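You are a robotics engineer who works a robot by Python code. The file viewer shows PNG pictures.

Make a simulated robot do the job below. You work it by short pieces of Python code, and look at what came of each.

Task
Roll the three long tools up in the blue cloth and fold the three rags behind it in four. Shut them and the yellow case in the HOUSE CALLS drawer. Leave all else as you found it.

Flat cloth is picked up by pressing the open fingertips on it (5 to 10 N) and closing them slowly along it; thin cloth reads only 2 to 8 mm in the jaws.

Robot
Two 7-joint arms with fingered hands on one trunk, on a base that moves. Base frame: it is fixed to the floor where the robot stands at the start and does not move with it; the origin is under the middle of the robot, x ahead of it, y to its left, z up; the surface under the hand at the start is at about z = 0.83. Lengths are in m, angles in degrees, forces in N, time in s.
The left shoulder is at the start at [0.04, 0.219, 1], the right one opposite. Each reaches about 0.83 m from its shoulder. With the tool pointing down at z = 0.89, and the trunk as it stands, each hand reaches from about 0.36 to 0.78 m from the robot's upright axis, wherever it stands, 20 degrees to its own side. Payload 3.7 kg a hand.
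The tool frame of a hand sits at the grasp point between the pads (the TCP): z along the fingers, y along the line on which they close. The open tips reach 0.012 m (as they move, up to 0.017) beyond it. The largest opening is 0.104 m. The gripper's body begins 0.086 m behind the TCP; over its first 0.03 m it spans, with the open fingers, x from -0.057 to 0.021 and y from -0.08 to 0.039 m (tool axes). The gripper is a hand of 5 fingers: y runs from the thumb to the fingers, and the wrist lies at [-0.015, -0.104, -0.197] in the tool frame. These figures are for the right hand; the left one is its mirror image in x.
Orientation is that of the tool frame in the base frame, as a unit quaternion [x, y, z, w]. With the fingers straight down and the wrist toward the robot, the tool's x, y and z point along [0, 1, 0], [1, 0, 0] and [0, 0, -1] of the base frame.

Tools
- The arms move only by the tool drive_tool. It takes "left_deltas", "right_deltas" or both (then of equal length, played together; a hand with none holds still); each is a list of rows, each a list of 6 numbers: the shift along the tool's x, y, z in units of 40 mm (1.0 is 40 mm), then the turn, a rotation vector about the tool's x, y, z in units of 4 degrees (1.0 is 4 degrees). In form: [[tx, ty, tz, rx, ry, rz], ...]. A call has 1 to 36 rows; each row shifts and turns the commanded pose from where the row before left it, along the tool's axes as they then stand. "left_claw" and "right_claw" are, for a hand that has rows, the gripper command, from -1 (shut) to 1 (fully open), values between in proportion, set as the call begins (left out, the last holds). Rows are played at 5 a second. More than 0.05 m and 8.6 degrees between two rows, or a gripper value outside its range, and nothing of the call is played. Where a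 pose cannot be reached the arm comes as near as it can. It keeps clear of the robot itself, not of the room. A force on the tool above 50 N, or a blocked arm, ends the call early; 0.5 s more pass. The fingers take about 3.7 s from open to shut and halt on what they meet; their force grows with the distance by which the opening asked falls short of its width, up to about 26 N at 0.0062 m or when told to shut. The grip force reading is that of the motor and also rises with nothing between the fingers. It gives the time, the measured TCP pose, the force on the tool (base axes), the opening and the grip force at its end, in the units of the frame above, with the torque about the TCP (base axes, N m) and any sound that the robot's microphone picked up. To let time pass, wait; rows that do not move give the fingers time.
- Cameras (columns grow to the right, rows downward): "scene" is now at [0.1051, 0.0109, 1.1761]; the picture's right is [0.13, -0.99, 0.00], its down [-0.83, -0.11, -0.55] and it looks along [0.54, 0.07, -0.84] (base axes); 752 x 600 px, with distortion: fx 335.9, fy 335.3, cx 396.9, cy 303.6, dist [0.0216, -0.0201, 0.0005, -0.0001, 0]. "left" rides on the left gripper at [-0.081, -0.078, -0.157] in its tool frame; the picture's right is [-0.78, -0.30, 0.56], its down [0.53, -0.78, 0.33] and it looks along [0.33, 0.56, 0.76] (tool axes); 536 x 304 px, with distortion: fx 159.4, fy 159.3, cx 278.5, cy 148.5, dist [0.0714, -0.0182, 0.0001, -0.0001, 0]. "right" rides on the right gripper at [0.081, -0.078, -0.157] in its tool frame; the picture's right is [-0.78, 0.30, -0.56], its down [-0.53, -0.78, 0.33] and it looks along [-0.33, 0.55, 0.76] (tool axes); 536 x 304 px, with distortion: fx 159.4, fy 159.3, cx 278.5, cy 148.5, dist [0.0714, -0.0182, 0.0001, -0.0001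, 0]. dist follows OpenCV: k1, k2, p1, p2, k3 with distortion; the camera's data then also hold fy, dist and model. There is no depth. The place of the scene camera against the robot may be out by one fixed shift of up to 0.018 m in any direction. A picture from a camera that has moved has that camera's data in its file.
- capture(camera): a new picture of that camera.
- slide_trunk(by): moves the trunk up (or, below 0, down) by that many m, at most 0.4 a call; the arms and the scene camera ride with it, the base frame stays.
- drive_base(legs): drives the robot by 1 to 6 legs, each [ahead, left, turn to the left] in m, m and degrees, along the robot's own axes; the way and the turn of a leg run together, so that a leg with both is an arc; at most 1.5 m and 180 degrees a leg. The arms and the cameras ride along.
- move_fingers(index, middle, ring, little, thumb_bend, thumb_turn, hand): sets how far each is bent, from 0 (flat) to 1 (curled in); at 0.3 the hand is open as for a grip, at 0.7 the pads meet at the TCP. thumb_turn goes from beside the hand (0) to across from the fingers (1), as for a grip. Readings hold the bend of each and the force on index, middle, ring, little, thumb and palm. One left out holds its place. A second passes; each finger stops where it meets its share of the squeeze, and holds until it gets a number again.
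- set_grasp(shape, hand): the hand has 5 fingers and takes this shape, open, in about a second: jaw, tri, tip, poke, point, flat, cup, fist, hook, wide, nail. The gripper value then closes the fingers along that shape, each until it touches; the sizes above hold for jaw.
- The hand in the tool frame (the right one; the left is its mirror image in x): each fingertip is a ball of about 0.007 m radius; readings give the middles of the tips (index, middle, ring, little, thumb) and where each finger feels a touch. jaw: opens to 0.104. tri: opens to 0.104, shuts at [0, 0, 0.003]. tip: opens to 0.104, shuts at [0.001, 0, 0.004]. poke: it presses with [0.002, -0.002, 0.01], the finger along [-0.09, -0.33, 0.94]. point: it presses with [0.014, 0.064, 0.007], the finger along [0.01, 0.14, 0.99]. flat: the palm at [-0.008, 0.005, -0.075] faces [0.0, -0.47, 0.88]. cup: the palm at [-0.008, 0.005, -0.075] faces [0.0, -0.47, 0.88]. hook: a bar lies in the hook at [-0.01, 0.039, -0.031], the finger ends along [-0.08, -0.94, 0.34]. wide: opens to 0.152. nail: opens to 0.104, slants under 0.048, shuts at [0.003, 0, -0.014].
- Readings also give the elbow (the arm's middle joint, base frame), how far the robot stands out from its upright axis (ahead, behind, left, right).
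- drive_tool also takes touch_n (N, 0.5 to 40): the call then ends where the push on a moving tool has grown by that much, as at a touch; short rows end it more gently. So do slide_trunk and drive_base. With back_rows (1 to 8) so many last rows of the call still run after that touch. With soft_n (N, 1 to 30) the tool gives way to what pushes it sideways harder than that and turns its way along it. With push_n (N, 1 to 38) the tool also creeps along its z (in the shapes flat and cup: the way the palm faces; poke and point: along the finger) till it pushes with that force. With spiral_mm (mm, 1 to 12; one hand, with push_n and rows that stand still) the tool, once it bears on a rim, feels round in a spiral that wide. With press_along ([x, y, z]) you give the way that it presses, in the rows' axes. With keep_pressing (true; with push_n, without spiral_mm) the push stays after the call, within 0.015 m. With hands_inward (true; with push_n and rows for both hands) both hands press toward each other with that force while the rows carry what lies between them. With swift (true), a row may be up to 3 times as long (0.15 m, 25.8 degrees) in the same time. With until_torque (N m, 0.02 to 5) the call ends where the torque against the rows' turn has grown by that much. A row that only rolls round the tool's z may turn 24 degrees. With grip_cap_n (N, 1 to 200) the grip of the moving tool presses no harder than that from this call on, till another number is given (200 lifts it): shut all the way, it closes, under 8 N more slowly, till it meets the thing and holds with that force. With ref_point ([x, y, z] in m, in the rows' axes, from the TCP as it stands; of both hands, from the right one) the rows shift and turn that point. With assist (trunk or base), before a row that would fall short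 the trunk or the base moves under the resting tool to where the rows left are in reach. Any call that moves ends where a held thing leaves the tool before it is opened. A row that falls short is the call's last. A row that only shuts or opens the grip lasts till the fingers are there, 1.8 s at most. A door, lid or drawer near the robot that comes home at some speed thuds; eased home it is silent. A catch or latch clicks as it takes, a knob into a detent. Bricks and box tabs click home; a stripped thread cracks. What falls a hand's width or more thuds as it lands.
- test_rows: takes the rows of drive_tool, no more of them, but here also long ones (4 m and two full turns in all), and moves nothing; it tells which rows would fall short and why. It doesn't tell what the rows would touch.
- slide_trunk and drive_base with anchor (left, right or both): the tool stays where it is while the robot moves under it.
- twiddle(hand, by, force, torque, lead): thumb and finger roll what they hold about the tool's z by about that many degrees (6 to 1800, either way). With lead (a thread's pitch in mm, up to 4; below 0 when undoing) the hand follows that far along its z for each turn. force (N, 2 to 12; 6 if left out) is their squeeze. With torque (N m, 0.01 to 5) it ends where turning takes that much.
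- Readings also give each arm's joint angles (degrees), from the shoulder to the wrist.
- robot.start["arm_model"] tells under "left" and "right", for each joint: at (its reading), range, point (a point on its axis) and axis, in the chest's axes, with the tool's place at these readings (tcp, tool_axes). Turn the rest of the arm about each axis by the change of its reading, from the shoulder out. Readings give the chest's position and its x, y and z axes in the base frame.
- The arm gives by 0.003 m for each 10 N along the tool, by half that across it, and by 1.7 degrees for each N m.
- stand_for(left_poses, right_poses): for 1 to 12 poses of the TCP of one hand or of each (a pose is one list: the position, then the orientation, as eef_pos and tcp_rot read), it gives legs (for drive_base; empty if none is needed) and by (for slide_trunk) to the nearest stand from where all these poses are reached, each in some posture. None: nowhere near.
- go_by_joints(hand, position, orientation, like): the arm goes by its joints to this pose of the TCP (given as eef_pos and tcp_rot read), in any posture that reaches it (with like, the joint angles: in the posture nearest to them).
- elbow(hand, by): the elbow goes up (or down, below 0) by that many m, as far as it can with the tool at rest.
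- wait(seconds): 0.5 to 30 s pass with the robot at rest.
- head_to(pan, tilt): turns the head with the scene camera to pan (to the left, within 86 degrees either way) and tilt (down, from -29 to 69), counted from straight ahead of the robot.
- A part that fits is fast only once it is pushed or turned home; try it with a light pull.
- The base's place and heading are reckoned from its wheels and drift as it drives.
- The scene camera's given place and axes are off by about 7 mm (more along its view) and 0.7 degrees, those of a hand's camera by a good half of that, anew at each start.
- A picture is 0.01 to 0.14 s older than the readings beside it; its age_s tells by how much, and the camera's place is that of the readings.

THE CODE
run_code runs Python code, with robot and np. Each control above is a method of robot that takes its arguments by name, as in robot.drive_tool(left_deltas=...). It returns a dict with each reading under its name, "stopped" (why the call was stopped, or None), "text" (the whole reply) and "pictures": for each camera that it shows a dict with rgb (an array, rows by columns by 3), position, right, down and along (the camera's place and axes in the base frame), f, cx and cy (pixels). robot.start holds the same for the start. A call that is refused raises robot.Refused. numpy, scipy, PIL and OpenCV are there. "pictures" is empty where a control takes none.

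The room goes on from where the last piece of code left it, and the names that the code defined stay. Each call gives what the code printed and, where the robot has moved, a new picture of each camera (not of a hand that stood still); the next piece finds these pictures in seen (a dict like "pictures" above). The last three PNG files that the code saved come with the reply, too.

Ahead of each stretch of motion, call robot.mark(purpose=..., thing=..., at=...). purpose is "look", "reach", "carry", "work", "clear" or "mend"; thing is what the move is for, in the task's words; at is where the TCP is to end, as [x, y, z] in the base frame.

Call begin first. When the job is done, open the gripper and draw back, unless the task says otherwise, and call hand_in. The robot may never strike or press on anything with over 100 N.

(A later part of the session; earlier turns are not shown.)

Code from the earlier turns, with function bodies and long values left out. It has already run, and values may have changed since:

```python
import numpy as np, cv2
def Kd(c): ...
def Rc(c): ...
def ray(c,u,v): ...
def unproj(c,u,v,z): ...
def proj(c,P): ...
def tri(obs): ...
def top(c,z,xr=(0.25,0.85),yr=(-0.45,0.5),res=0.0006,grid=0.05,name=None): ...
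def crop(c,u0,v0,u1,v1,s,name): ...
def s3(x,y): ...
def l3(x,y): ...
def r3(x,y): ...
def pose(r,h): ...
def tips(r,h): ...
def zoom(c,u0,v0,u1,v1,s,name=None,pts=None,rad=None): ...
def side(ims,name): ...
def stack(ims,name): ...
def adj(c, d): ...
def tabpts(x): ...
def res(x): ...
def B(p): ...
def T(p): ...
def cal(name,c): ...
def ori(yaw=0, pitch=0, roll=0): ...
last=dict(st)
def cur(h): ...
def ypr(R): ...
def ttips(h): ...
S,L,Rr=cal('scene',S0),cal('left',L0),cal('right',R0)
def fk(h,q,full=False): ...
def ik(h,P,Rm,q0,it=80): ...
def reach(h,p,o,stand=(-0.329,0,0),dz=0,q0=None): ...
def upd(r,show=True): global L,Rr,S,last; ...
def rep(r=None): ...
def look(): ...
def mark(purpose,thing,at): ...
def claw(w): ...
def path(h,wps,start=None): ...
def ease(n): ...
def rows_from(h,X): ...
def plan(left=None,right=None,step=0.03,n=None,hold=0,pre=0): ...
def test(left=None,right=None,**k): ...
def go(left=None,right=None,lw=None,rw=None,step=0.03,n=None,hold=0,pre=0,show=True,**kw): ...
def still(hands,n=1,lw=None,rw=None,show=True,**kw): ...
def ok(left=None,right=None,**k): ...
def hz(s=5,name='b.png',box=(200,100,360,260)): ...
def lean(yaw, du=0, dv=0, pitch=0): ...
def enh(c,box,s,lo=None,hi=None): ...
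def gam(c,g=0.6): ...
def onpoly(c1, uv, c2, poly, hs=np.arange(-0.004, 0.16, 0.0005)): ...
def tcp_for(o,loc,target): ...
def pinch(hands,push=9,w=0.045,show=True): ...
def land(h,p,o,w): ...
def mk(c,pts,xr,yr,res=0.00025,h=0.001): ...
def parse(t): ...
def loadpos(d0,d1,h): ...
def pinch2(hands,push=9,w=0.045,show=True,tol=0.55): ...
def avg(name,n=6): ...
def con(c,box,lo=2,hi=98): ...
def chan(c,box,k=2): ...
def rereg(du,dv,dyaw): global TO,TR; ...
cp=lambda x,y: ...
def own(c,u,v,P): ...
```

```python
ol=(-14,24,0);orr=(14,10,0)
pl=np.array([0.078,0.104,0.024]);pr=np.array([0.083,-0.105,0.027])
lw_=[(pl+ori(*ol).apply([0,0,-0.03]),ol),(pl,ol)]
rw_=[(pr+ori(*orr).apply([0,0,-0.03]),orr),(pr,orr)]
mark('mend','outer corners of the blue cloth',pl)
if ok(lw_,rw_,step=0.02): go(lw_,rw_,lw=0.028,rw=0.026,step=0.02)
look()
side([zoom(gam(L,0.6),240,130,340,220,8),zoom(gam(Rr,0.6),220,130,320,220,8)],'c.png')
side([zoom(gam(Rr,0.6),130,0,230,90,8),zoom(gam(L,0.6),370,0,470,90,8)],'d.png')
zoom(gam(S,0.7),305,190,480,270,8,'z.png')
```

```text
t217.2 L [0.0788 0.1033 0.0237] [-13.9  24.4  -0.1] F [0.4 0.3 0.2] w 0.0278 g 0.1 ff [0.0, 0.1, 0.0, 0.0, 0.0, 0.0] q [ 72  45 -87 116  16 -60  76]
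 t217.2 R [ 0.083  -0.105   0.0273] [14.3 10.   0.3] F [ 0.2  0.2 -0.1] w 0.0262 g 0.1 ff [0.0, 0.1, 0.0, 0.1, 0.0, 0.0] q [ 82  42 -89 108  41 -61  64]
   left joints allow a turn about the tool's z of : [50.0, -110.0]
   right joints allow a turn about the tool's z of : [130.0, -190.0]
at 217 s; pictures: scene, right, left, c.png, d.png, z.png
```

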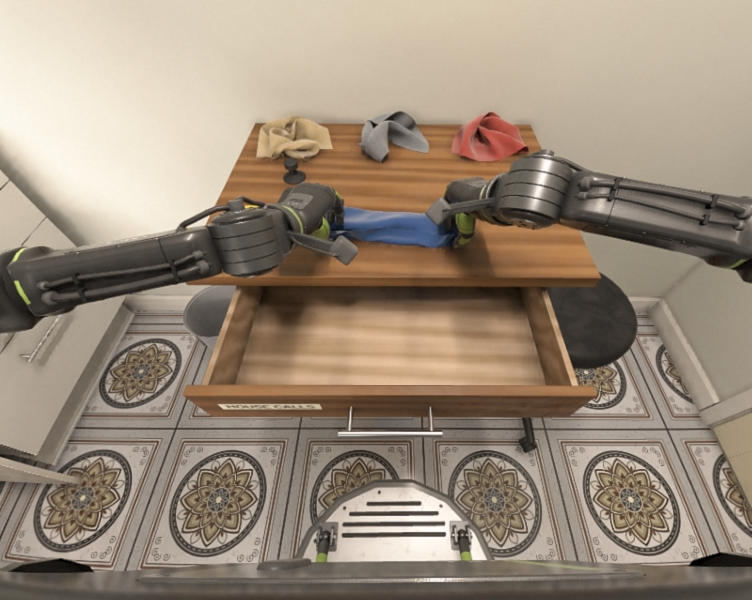

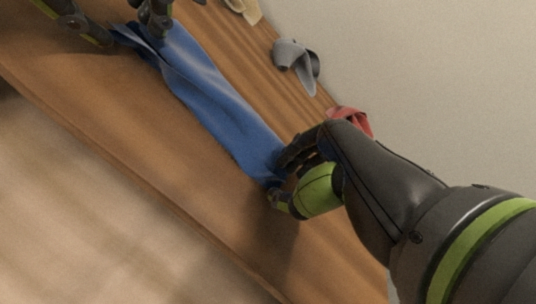

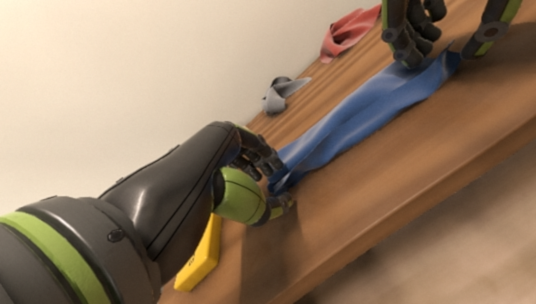

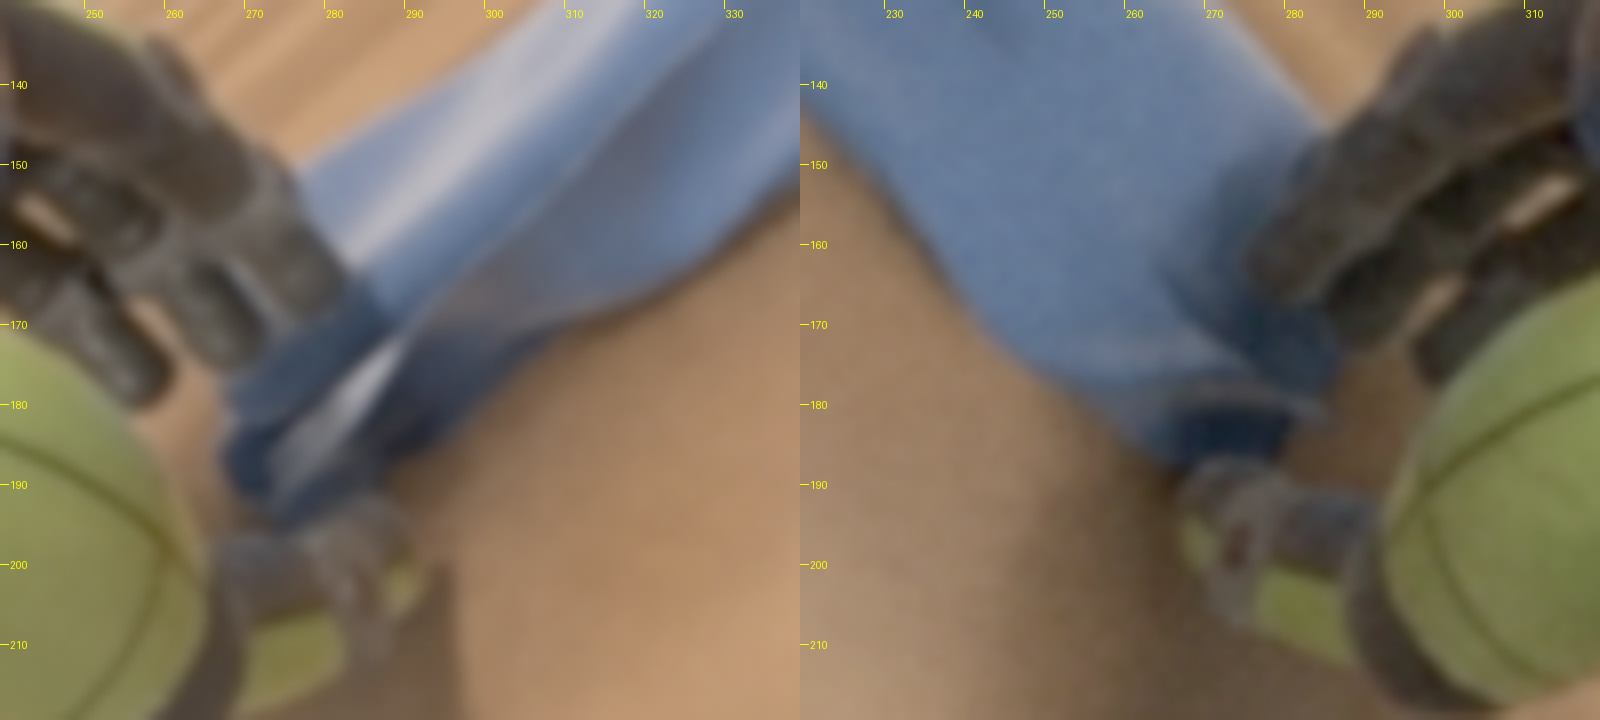

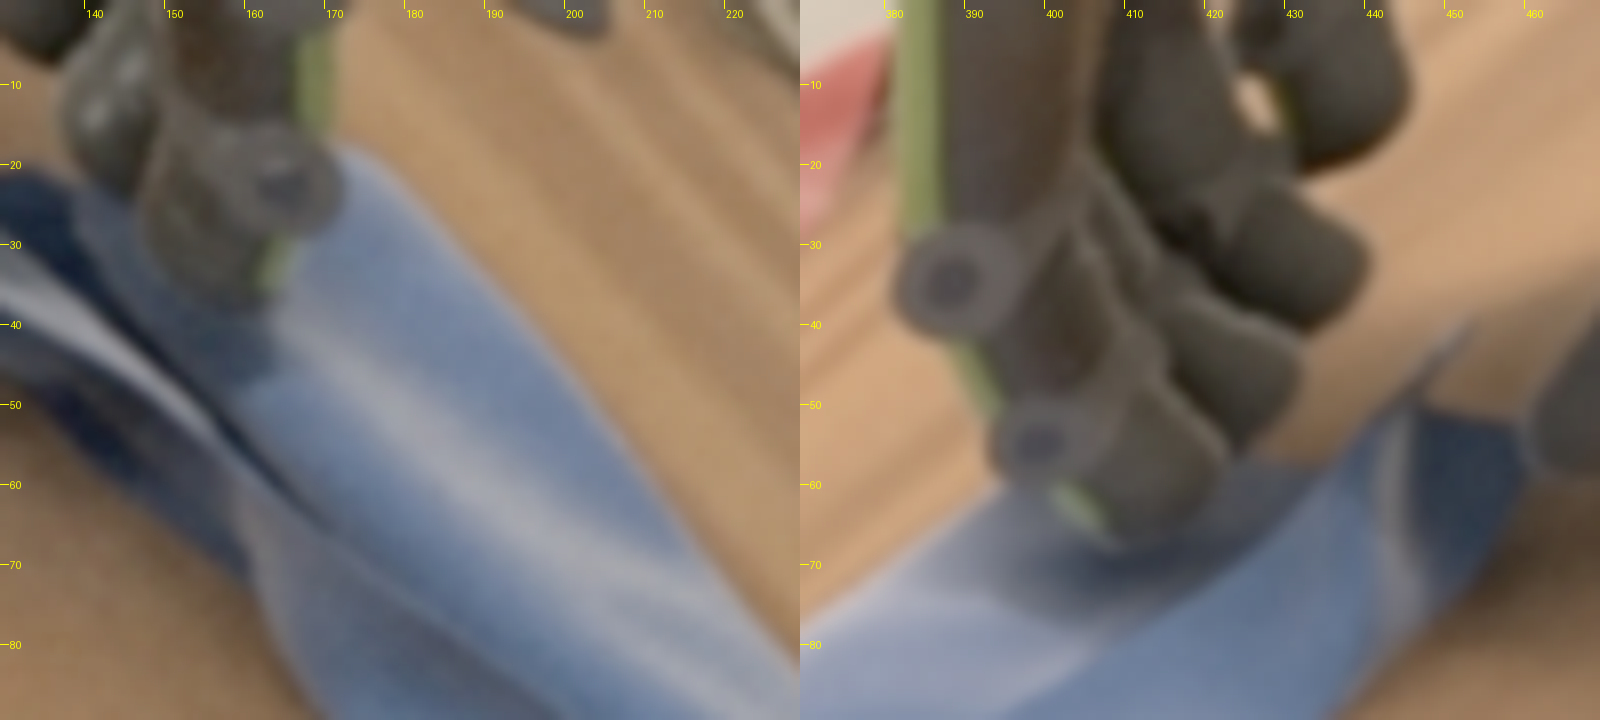

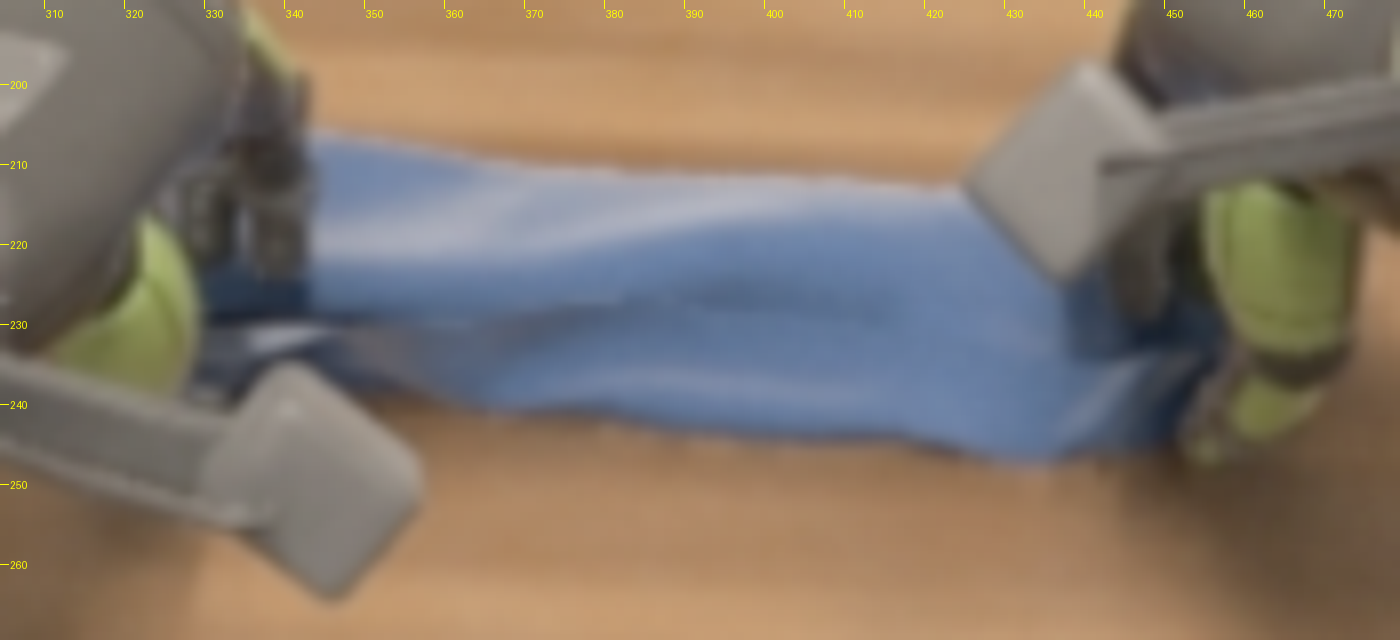

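```python
go([(pl+[0.001,0,-0.001],None)],[(pr+[0,0,-0.002],None)],lw=0,rw=0,n=2,hold=5)
print(last['left_fingertips'],last['right_fingertips'])
lw_=[((0.082,0.107,0.05),(-14,18,0)),((0.11,0.109,0.075),(-14,12,0))]
rw_=[((0.086,-0.107,0.053),(14,10,0)),((0.11,-0.109,0.08),(14,10,0))]
go(lw_,rw_,step=0.015)
look()
side([zoom(gam(L,0.7),250,20,500,240,3),zoom(gam(Rr,0.7),110,20,330,240,3)],'c.png')
zoom(gam(S,0.7),305,170,480,270,8,'z.png')
```

```text
t219.0 L [0.0786 0.1045 0.0236] [-14.   24.3  -0.2] F [0.4 0.6 0.2] w 0.0 g 26.3 ff [0.0, 0.1, 0.0, 0.0, 0.0, 0.0] q [ 72  45 -86 116  16 -60  76]
 t219.0 R [ 0.0828 -0.1048  0.0255] [14.3 10.   0.3] F [ 0.4  0.1 -0.1] w 0.0 g 26.2 ff [0.1, 0.1, 0.1, 0.0, 0.0, 0.0] q [ 81  42 -89 108  41 -61  64]
   left_mean force : [0.36, 0.3, 0.18]
   right_mean force : [0.31, 0.11, -0.05]
   left joints allow a turn about the tool's z of : [50.0, -110.0]
   right joints allow a turn about the tool's z of : [130.0, -190.0]
[[-0.0076, 0.0081, 0.0053], [0.0123, -0.0008, 0.0048], [0.0269, -0.0004, 0.0007], [0.0432, 0.0016, -0.0118], [-0.0009, -0.0038, 0.0037]] [[0.0074, 0.0034, 0.0048], [-0.0106, 0.0013, 0.0038], [-0.0283, 0.0006, 0.0005], [-0.0426, 0.0014, -0.0118], [-0.0014, -0.007, 0.0039]]
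 t221.1 L [0.1105 0.108  0.0759] [-14.   12.   -0.1] F [0.2 0.1 0. ] w 0.0 g 26.1 ff [0.0, 0.0, 0.0, 0.0, 0.0, 0.1] q [ 85  40 -85 104  46 -62  59]
 t221.1 R [ 0.1104 -0.1091  0.0799] [14.   9.8 -0.1] F [ 0.1  0.1 -0.2] w 0.0 g 25.4 ff [0.0, 0.1, 0.1, 0.1, 0.0, 0.0] q [ 87  40 -86 102  50 -63  57]
   left joints allow a turn about the tool's z of : [150.0, -150.0]
   right joints allow a turn about the tool's z of : [160.0, -140.0]
at 221 s; pictures: scene, right, left, c.png, z.png
```

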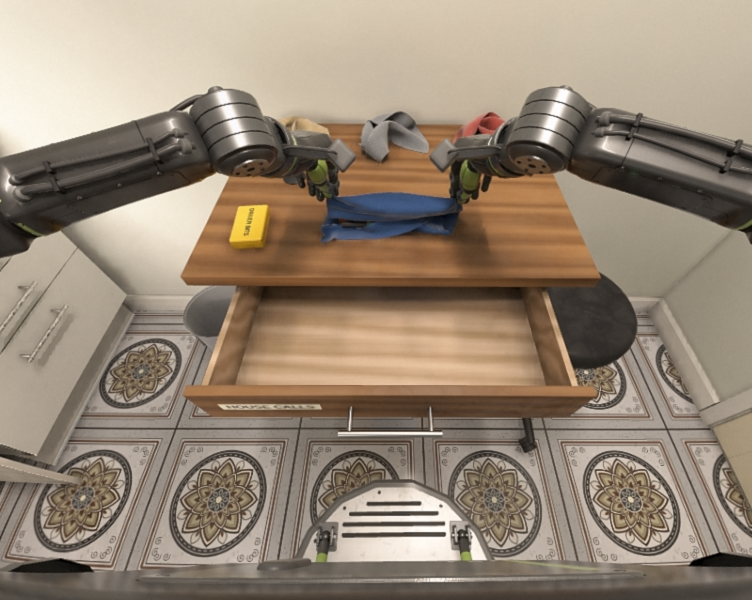

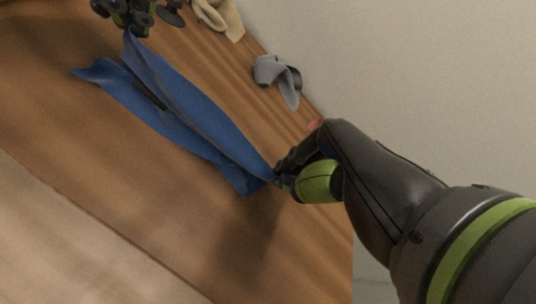

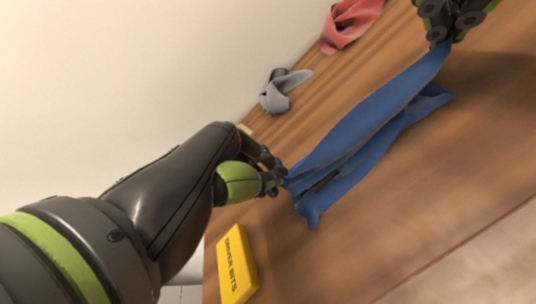

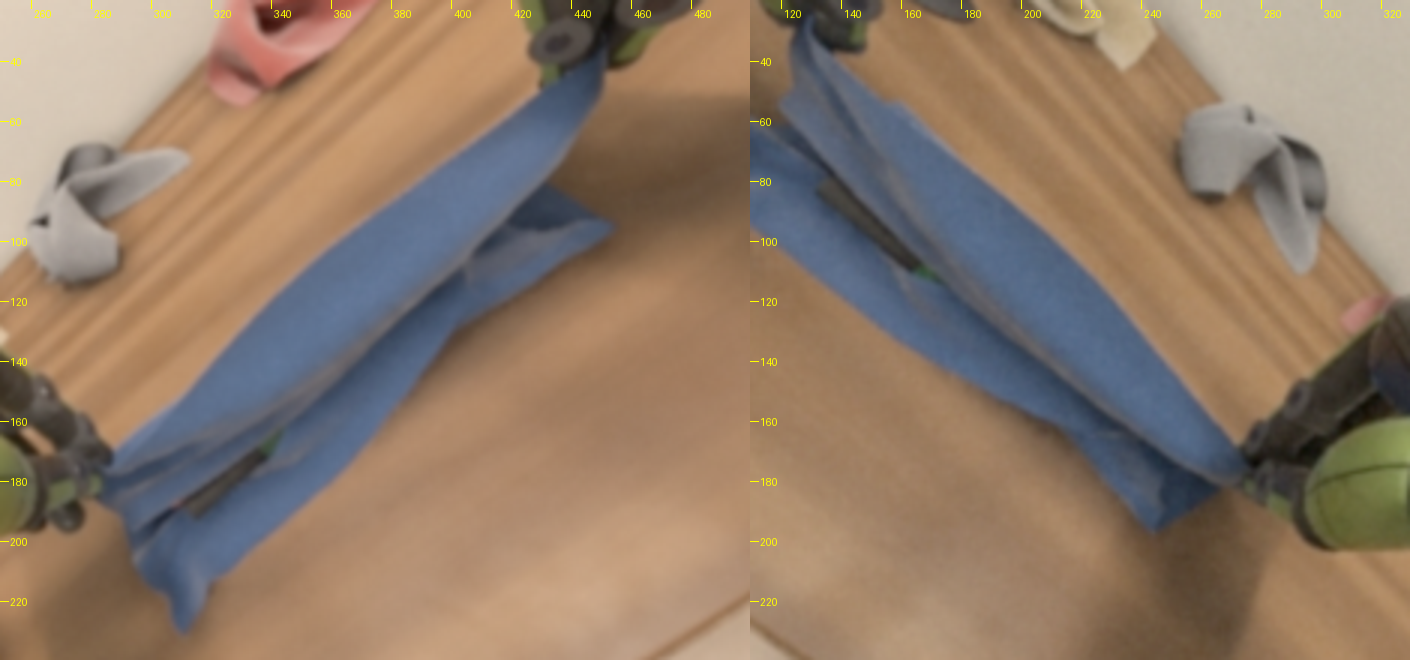

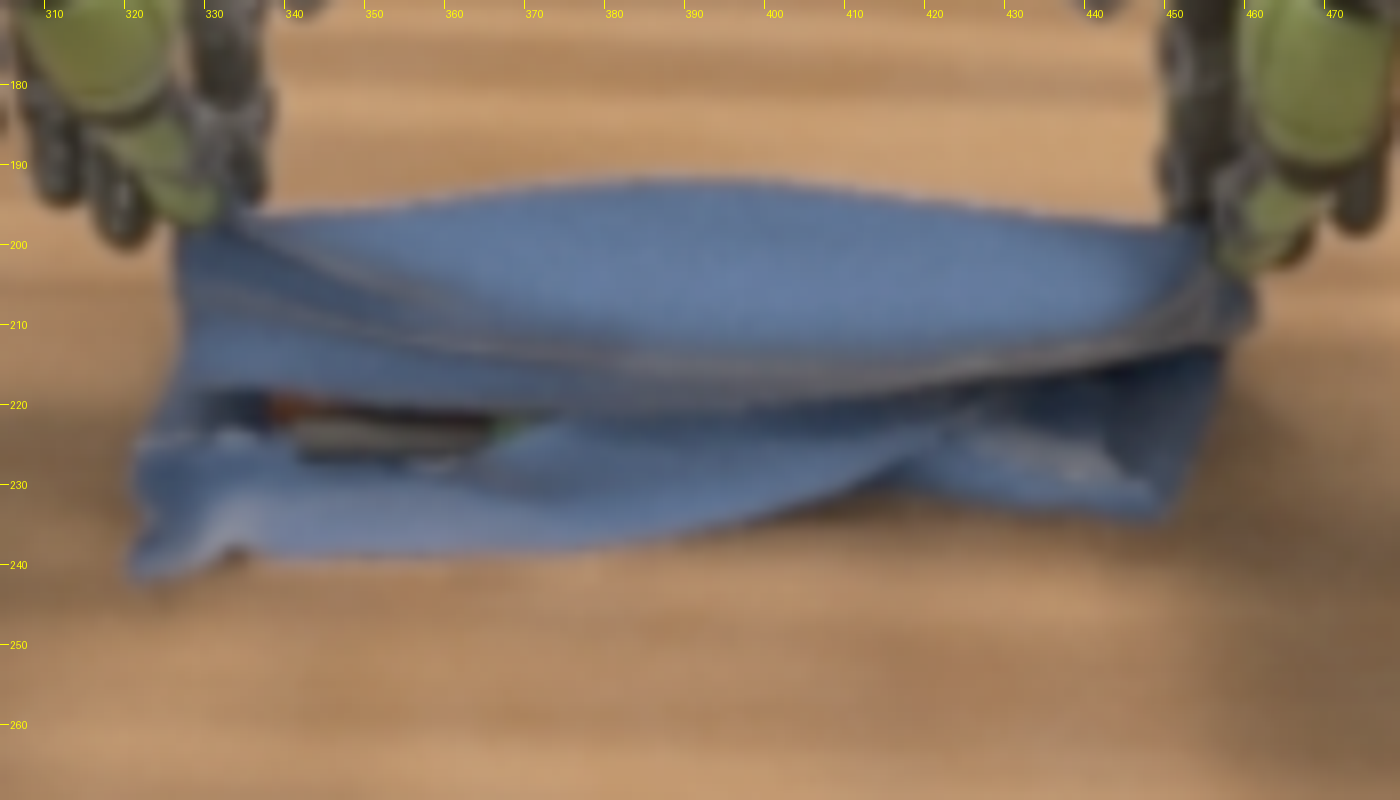

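```python
lw_=[((0.16,0.111,0.088),(-14,8,0)),((0.215,0.112,0.05),(-14,8,0))]
rw_=[((0.16,-0.111,0.093),(14,8,0)),((0.215,-0.112,0.056),(14,8,0))]
mark('mend','outer edge of the blue cloth',lw_[-1][0])
if ok(lw_,rw_,step=0.02): go(lw_,rw_,step=0.02)
look()
side([zoom(gam(L,0.7),250,20,536,304,3),zoom(gam(Rr,0.7),40,20,330,304,3)],'c.png')
zoom(gam(S,0.7),305,150,480,260,8,'z.png')
top(S,0.012,(0.04,0.28),(-0.17,0.17),0.00025,0.02,'t.png')
```

```text
t223.4 L [0.2149 0.1126 0.0484] [-14.    7.9  -0.1] F [-0.1 -0.8  0. ] w 0.0 g 26.0 ff [0.1, 0.0, 0.0, 0.0, 0.0, 0.0] q [ 84  27 -85  70  59 -52  37]
 t223.4 R [ 0.2157 -0.1116  0.0552] [14.1  8.1  0. ] F [ 0.1  1.3 -0.2] w 0.0 g 26.0 ff [0.0, 0.0, 0.1, 0.1, 0.0, 0.1] q [ 86  27 -86  70  60 -52  38]
   left joints allow a turn about the tool's z of : [60.0, -80.0]
   right joints allow a turn about the tool's z of : [80.0, -60.0]
at 224 s; pictures: scene, right, left, c.png, z.png, t.png
```

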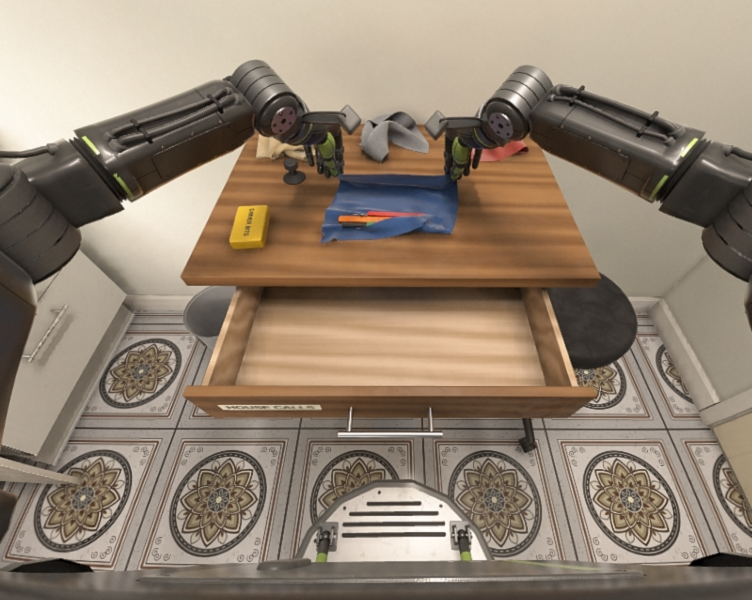

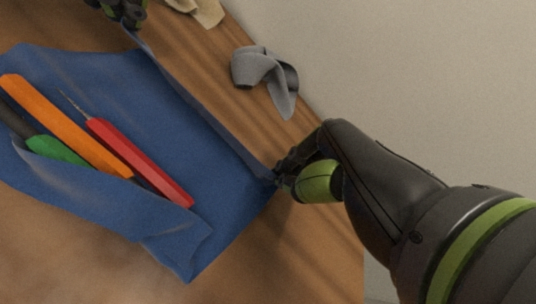

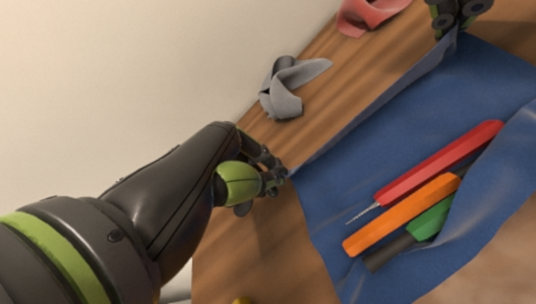

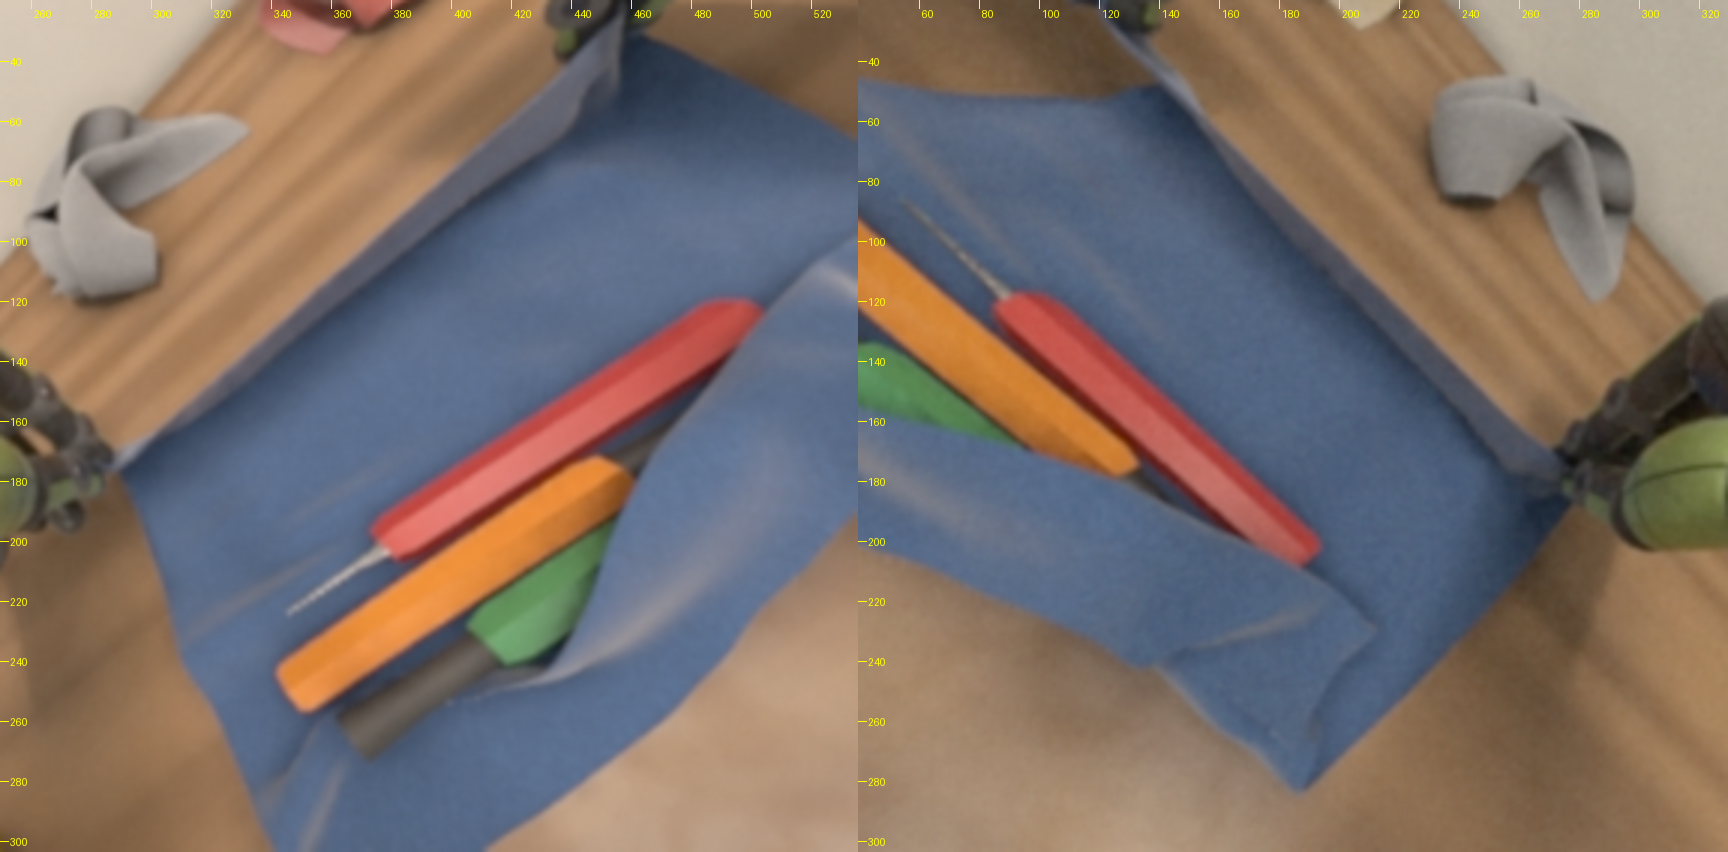

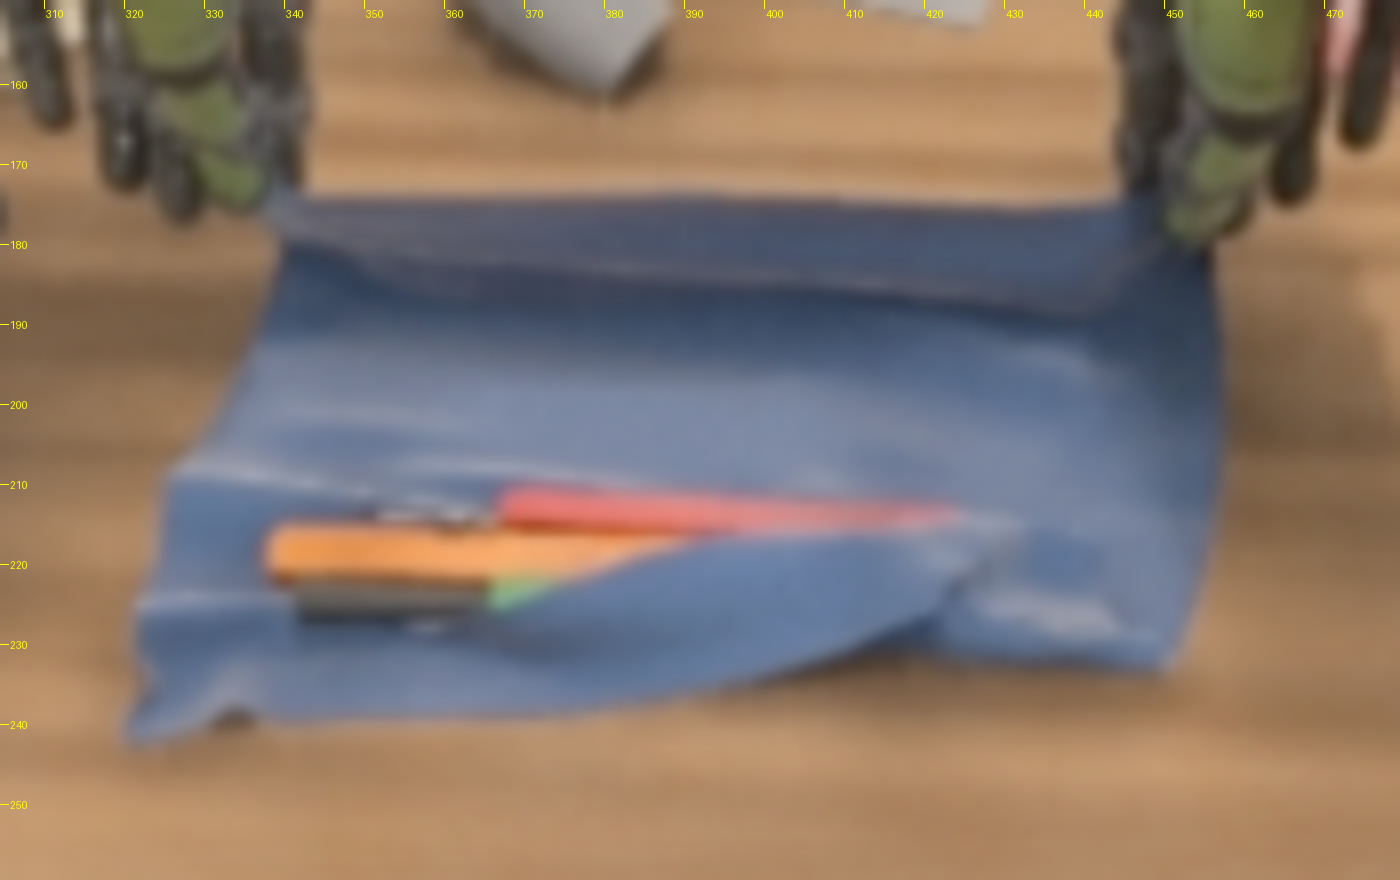

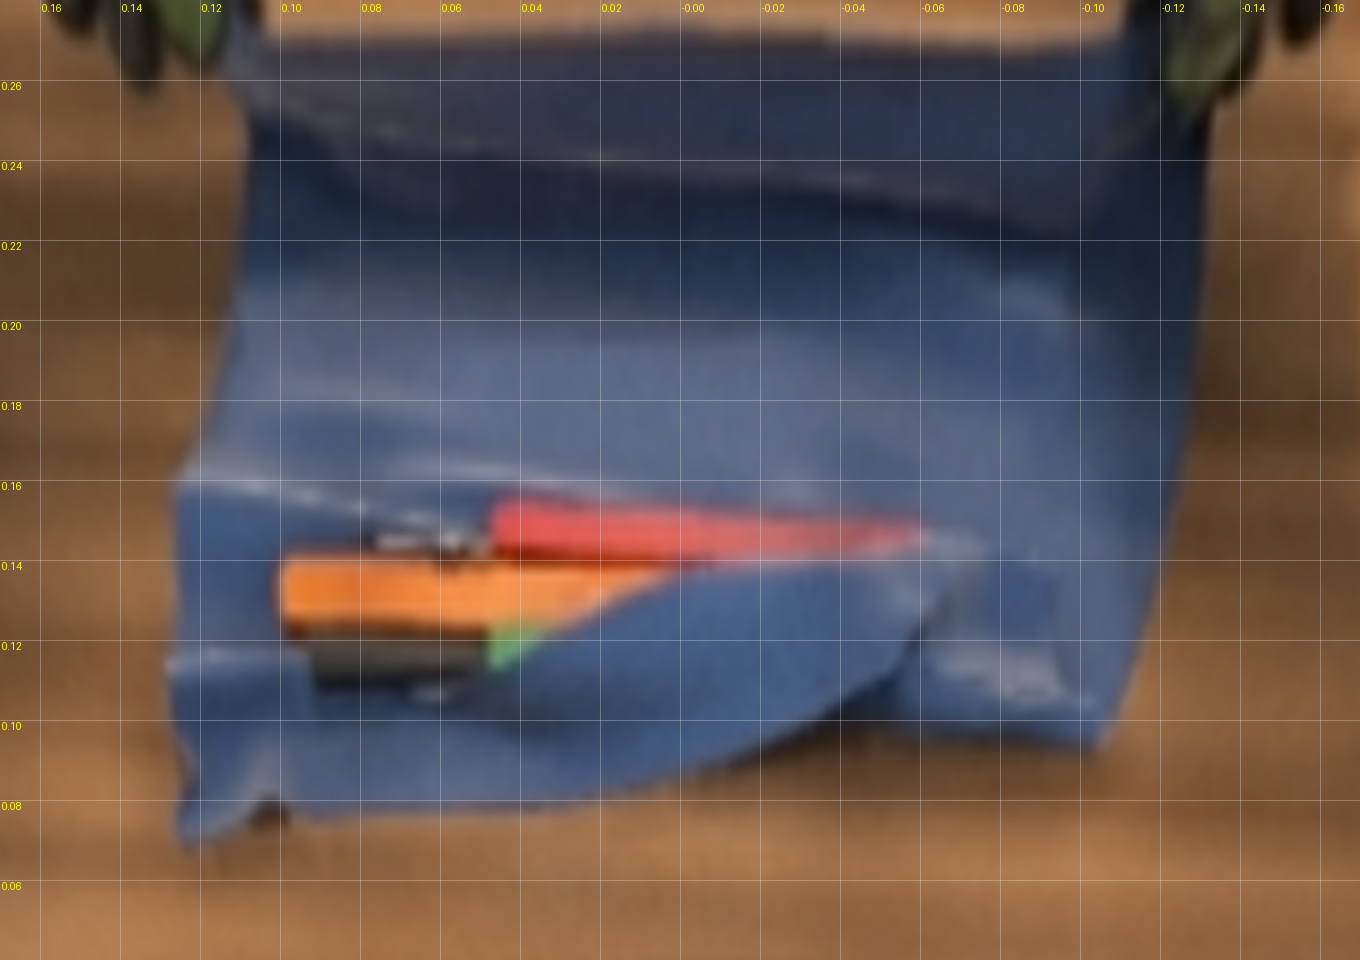

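```python
lw_=[((0.245,0.110,0.028),(-14,8,0)),((0.262,0.110,0.018),(-14,6,0))]
rw_=[((0.245,-0.111,0.035),(14,8,0)),((0.262,-0.111,0.026),(14,6,0))]
if ok(lw_,rw_,step=0.016):
    go(lw_,rw_,step=0.016)
    still(('left','right'),n=1,lw=0.022,rw=0.022)
    lw_=[((0.262,0.116,0.05),None),((0.19,0.135,0.085),(-18,6,0)),((0.10,0.145,0.085),(-20,4,0))]
    rw_=[((0.262,-0.116,0.058),None),((0.19,-0.125,0.09),(18,6,0)),((0.11,-0.125,0.09),(20,4,0))]
    if ok(lw_,rw_,step=0.035): go(lw_,rw_,lw=0.03,rw=0.03,step=0.035)
look()
side([zoom(gam(L,0.7),250,20,480,250,4),zoom(gam(Rr,0.7),90,20,320,250,4)],'c.png')
zoom(gam(S,0.7),305,160,480,260,8,'z.png')
top(S,0.008,(0.04,0.30),(-0.17,0.17),0.00025,0.02,'t.png')
```

```text
t227.1 L [0.2618 0.1096 0.0182] [-14.    5.9   0.2] F [ 0.4 -0.3  0.3] w 0.0 g 26.2 ff [0.1, 0.0, 0.1, 0.1, 0.0, 0.0] q [ 82  15 -83  46  66 -47  22]
 t227.1 R [ 0.2613 -0.1121  0.0258] [13.9  5.8 -0.2] F [-0.2  0.9  0.1] w 0.0 g 26.1 ff [0.0, 0.0, 0.1, 0.0, 0.0, 0.0] q [ 83  16 -84  46  67 -48  22]
   left joints allow a turn about the tool's z of : [20.0, -50.0]
   right joints allow a turn about the tool's z of : [50.0, -20.0]
 t228.3 L [0.262  0.1101 0.0181] [-13.8   6.    0.4] F [0.3 0.2 0.5] w 0.0211 g 0.1 ff [0.0, 0.0, 0.0, 0.0, 0.0, 0.1] q [ 82  15 -83  46  66 -47  22]
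 t228.3 R [ 0.2614 -0.1123  0.0259] [13.8  6.  -0.2] F [-0.   0.1  0. ] w 0.0224 g 0.1 ff [0.0, 0.1, 0.0, 0.0, 0.0, 0.0] q [ 83  16 -84  46  67 -48  23]
   left_mean force : [0.38, 0.06, 0.33]
   right_mean force : [0.03, 0.34, 0.01]
   left joints allow a turn about the tool's z of : [20.0, -50.0]
   right joints allow a turn about the tool's z of : [50.0, -20.0]
 t230.6 L [0.0999 0.1459 0.0861] [-19.8   4.2  -0.2] F [0.1 0.4 0.4] w 0.0278 g 0.0 ff [0.0, 0.0, 0.0, 0.0, 0.0, 0.0] q [ 87  45 -82 100  64 -63  40]
 t230.6 R [ 0.1102 -0.1249  0.0909] [19.7  4.2  0.2] F [ 0.3 -0.   0. ] w 0.0294 g 0.1 ff [0.1, 0.1, 0.0, 0.0, 0.1, 0.0] q [ 89  41 -84  97  64 -63  42]
   left joints allow a turn about the tool's z of : [120.0, -160.0]
   right joints allow a turn about the tool's z of : [140.0, -110.0]
at 231 s; pictures: scene, right, left, c.png, z.png, t.png
```

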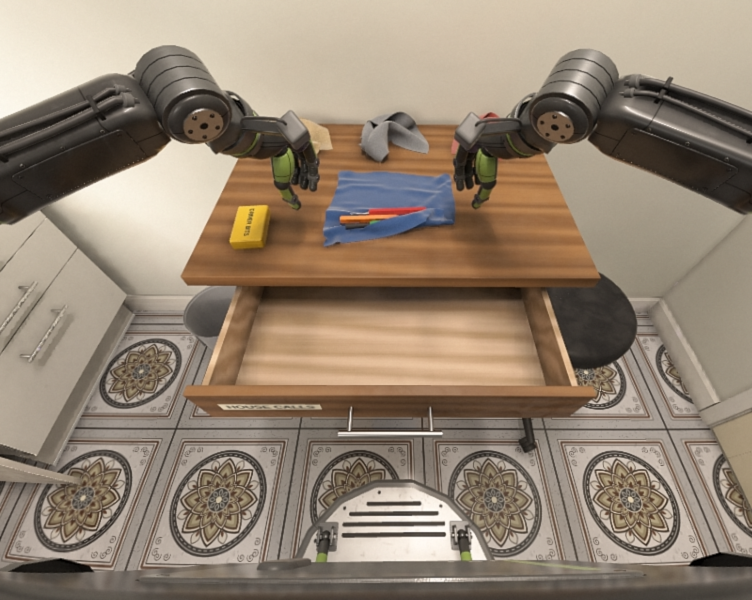

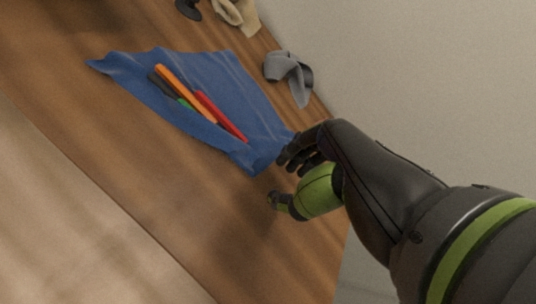

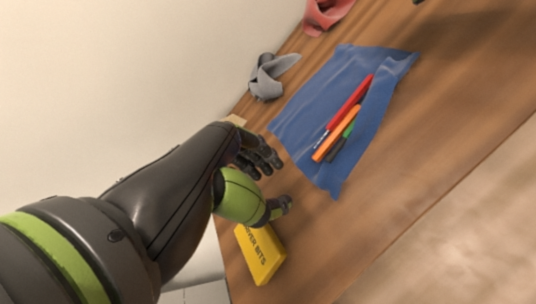

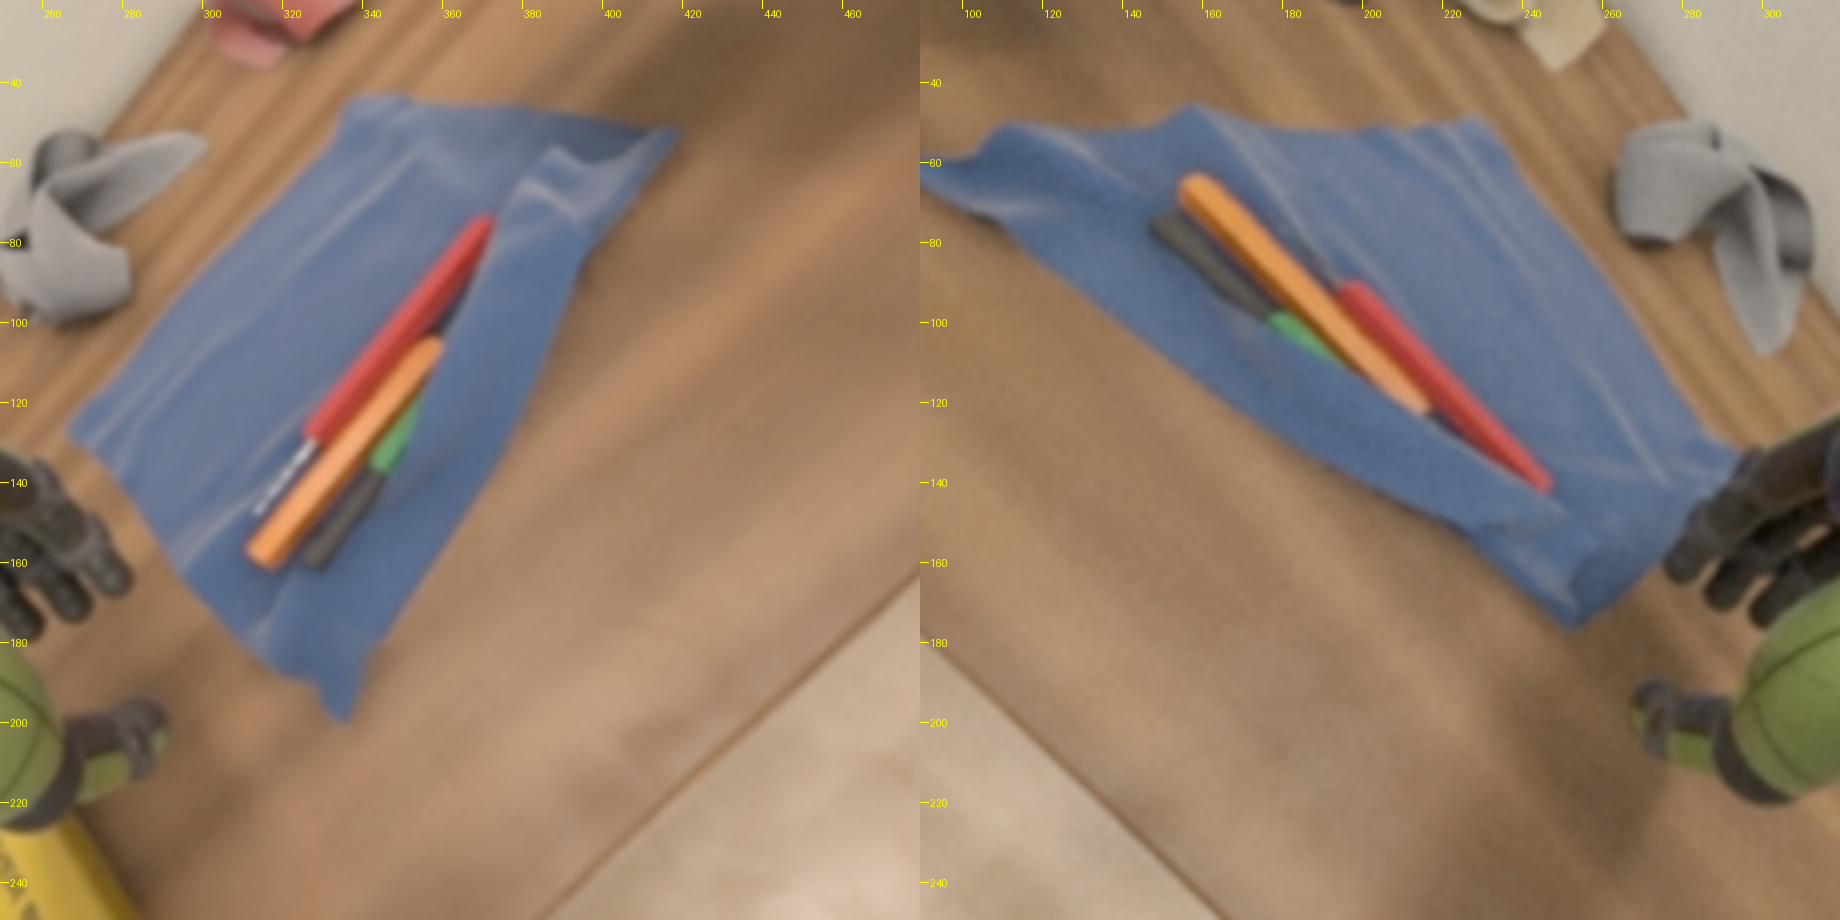

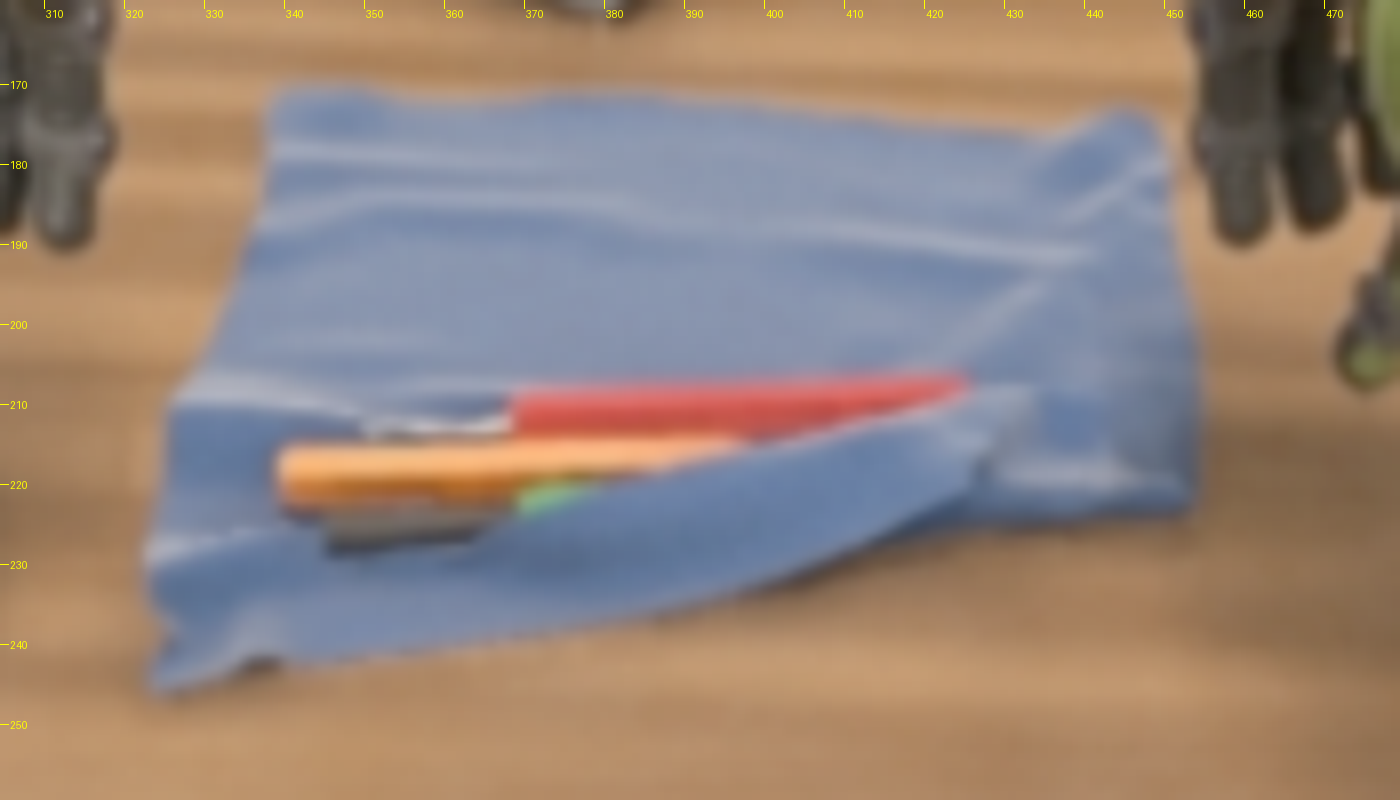

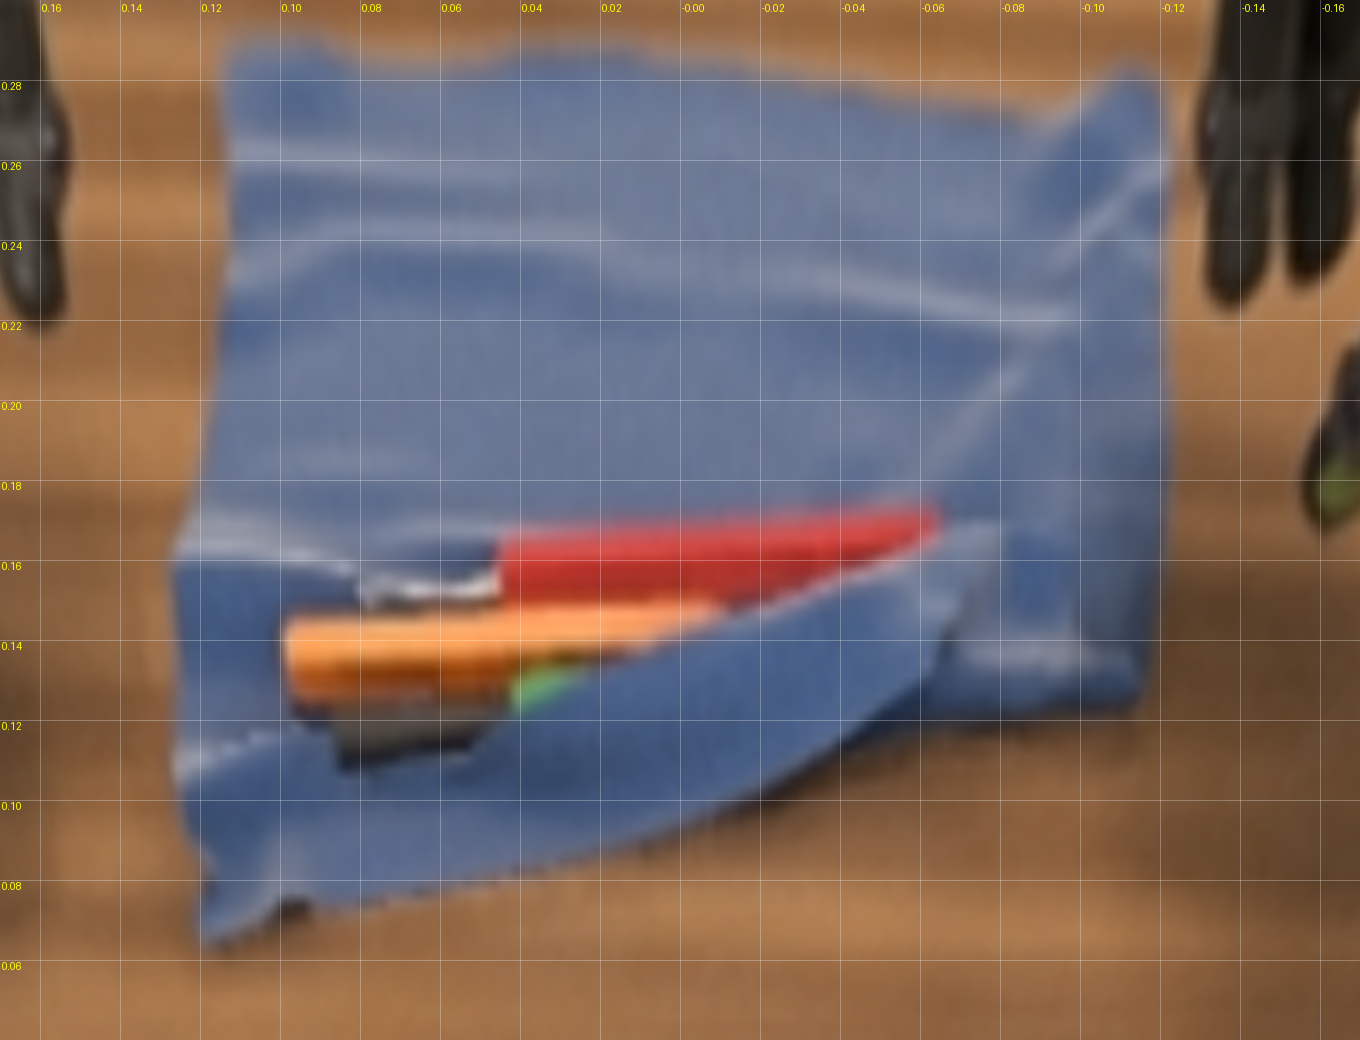

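```python
Sa,La,Ra=avg('scene'),avg('left'),avg('right')
side([zoom(chan(La,(365,45,420,100)),360,40,430,110,10),zoom(chan(Ra,(215,130,275,180)),205,120,285,185,10)],'c.png')
zoom(chan(Sa,(400,200,455,235)),395,195,465,240,16,'z.png')
```

```text
at 231 s; pictures: c.png, z.png
```

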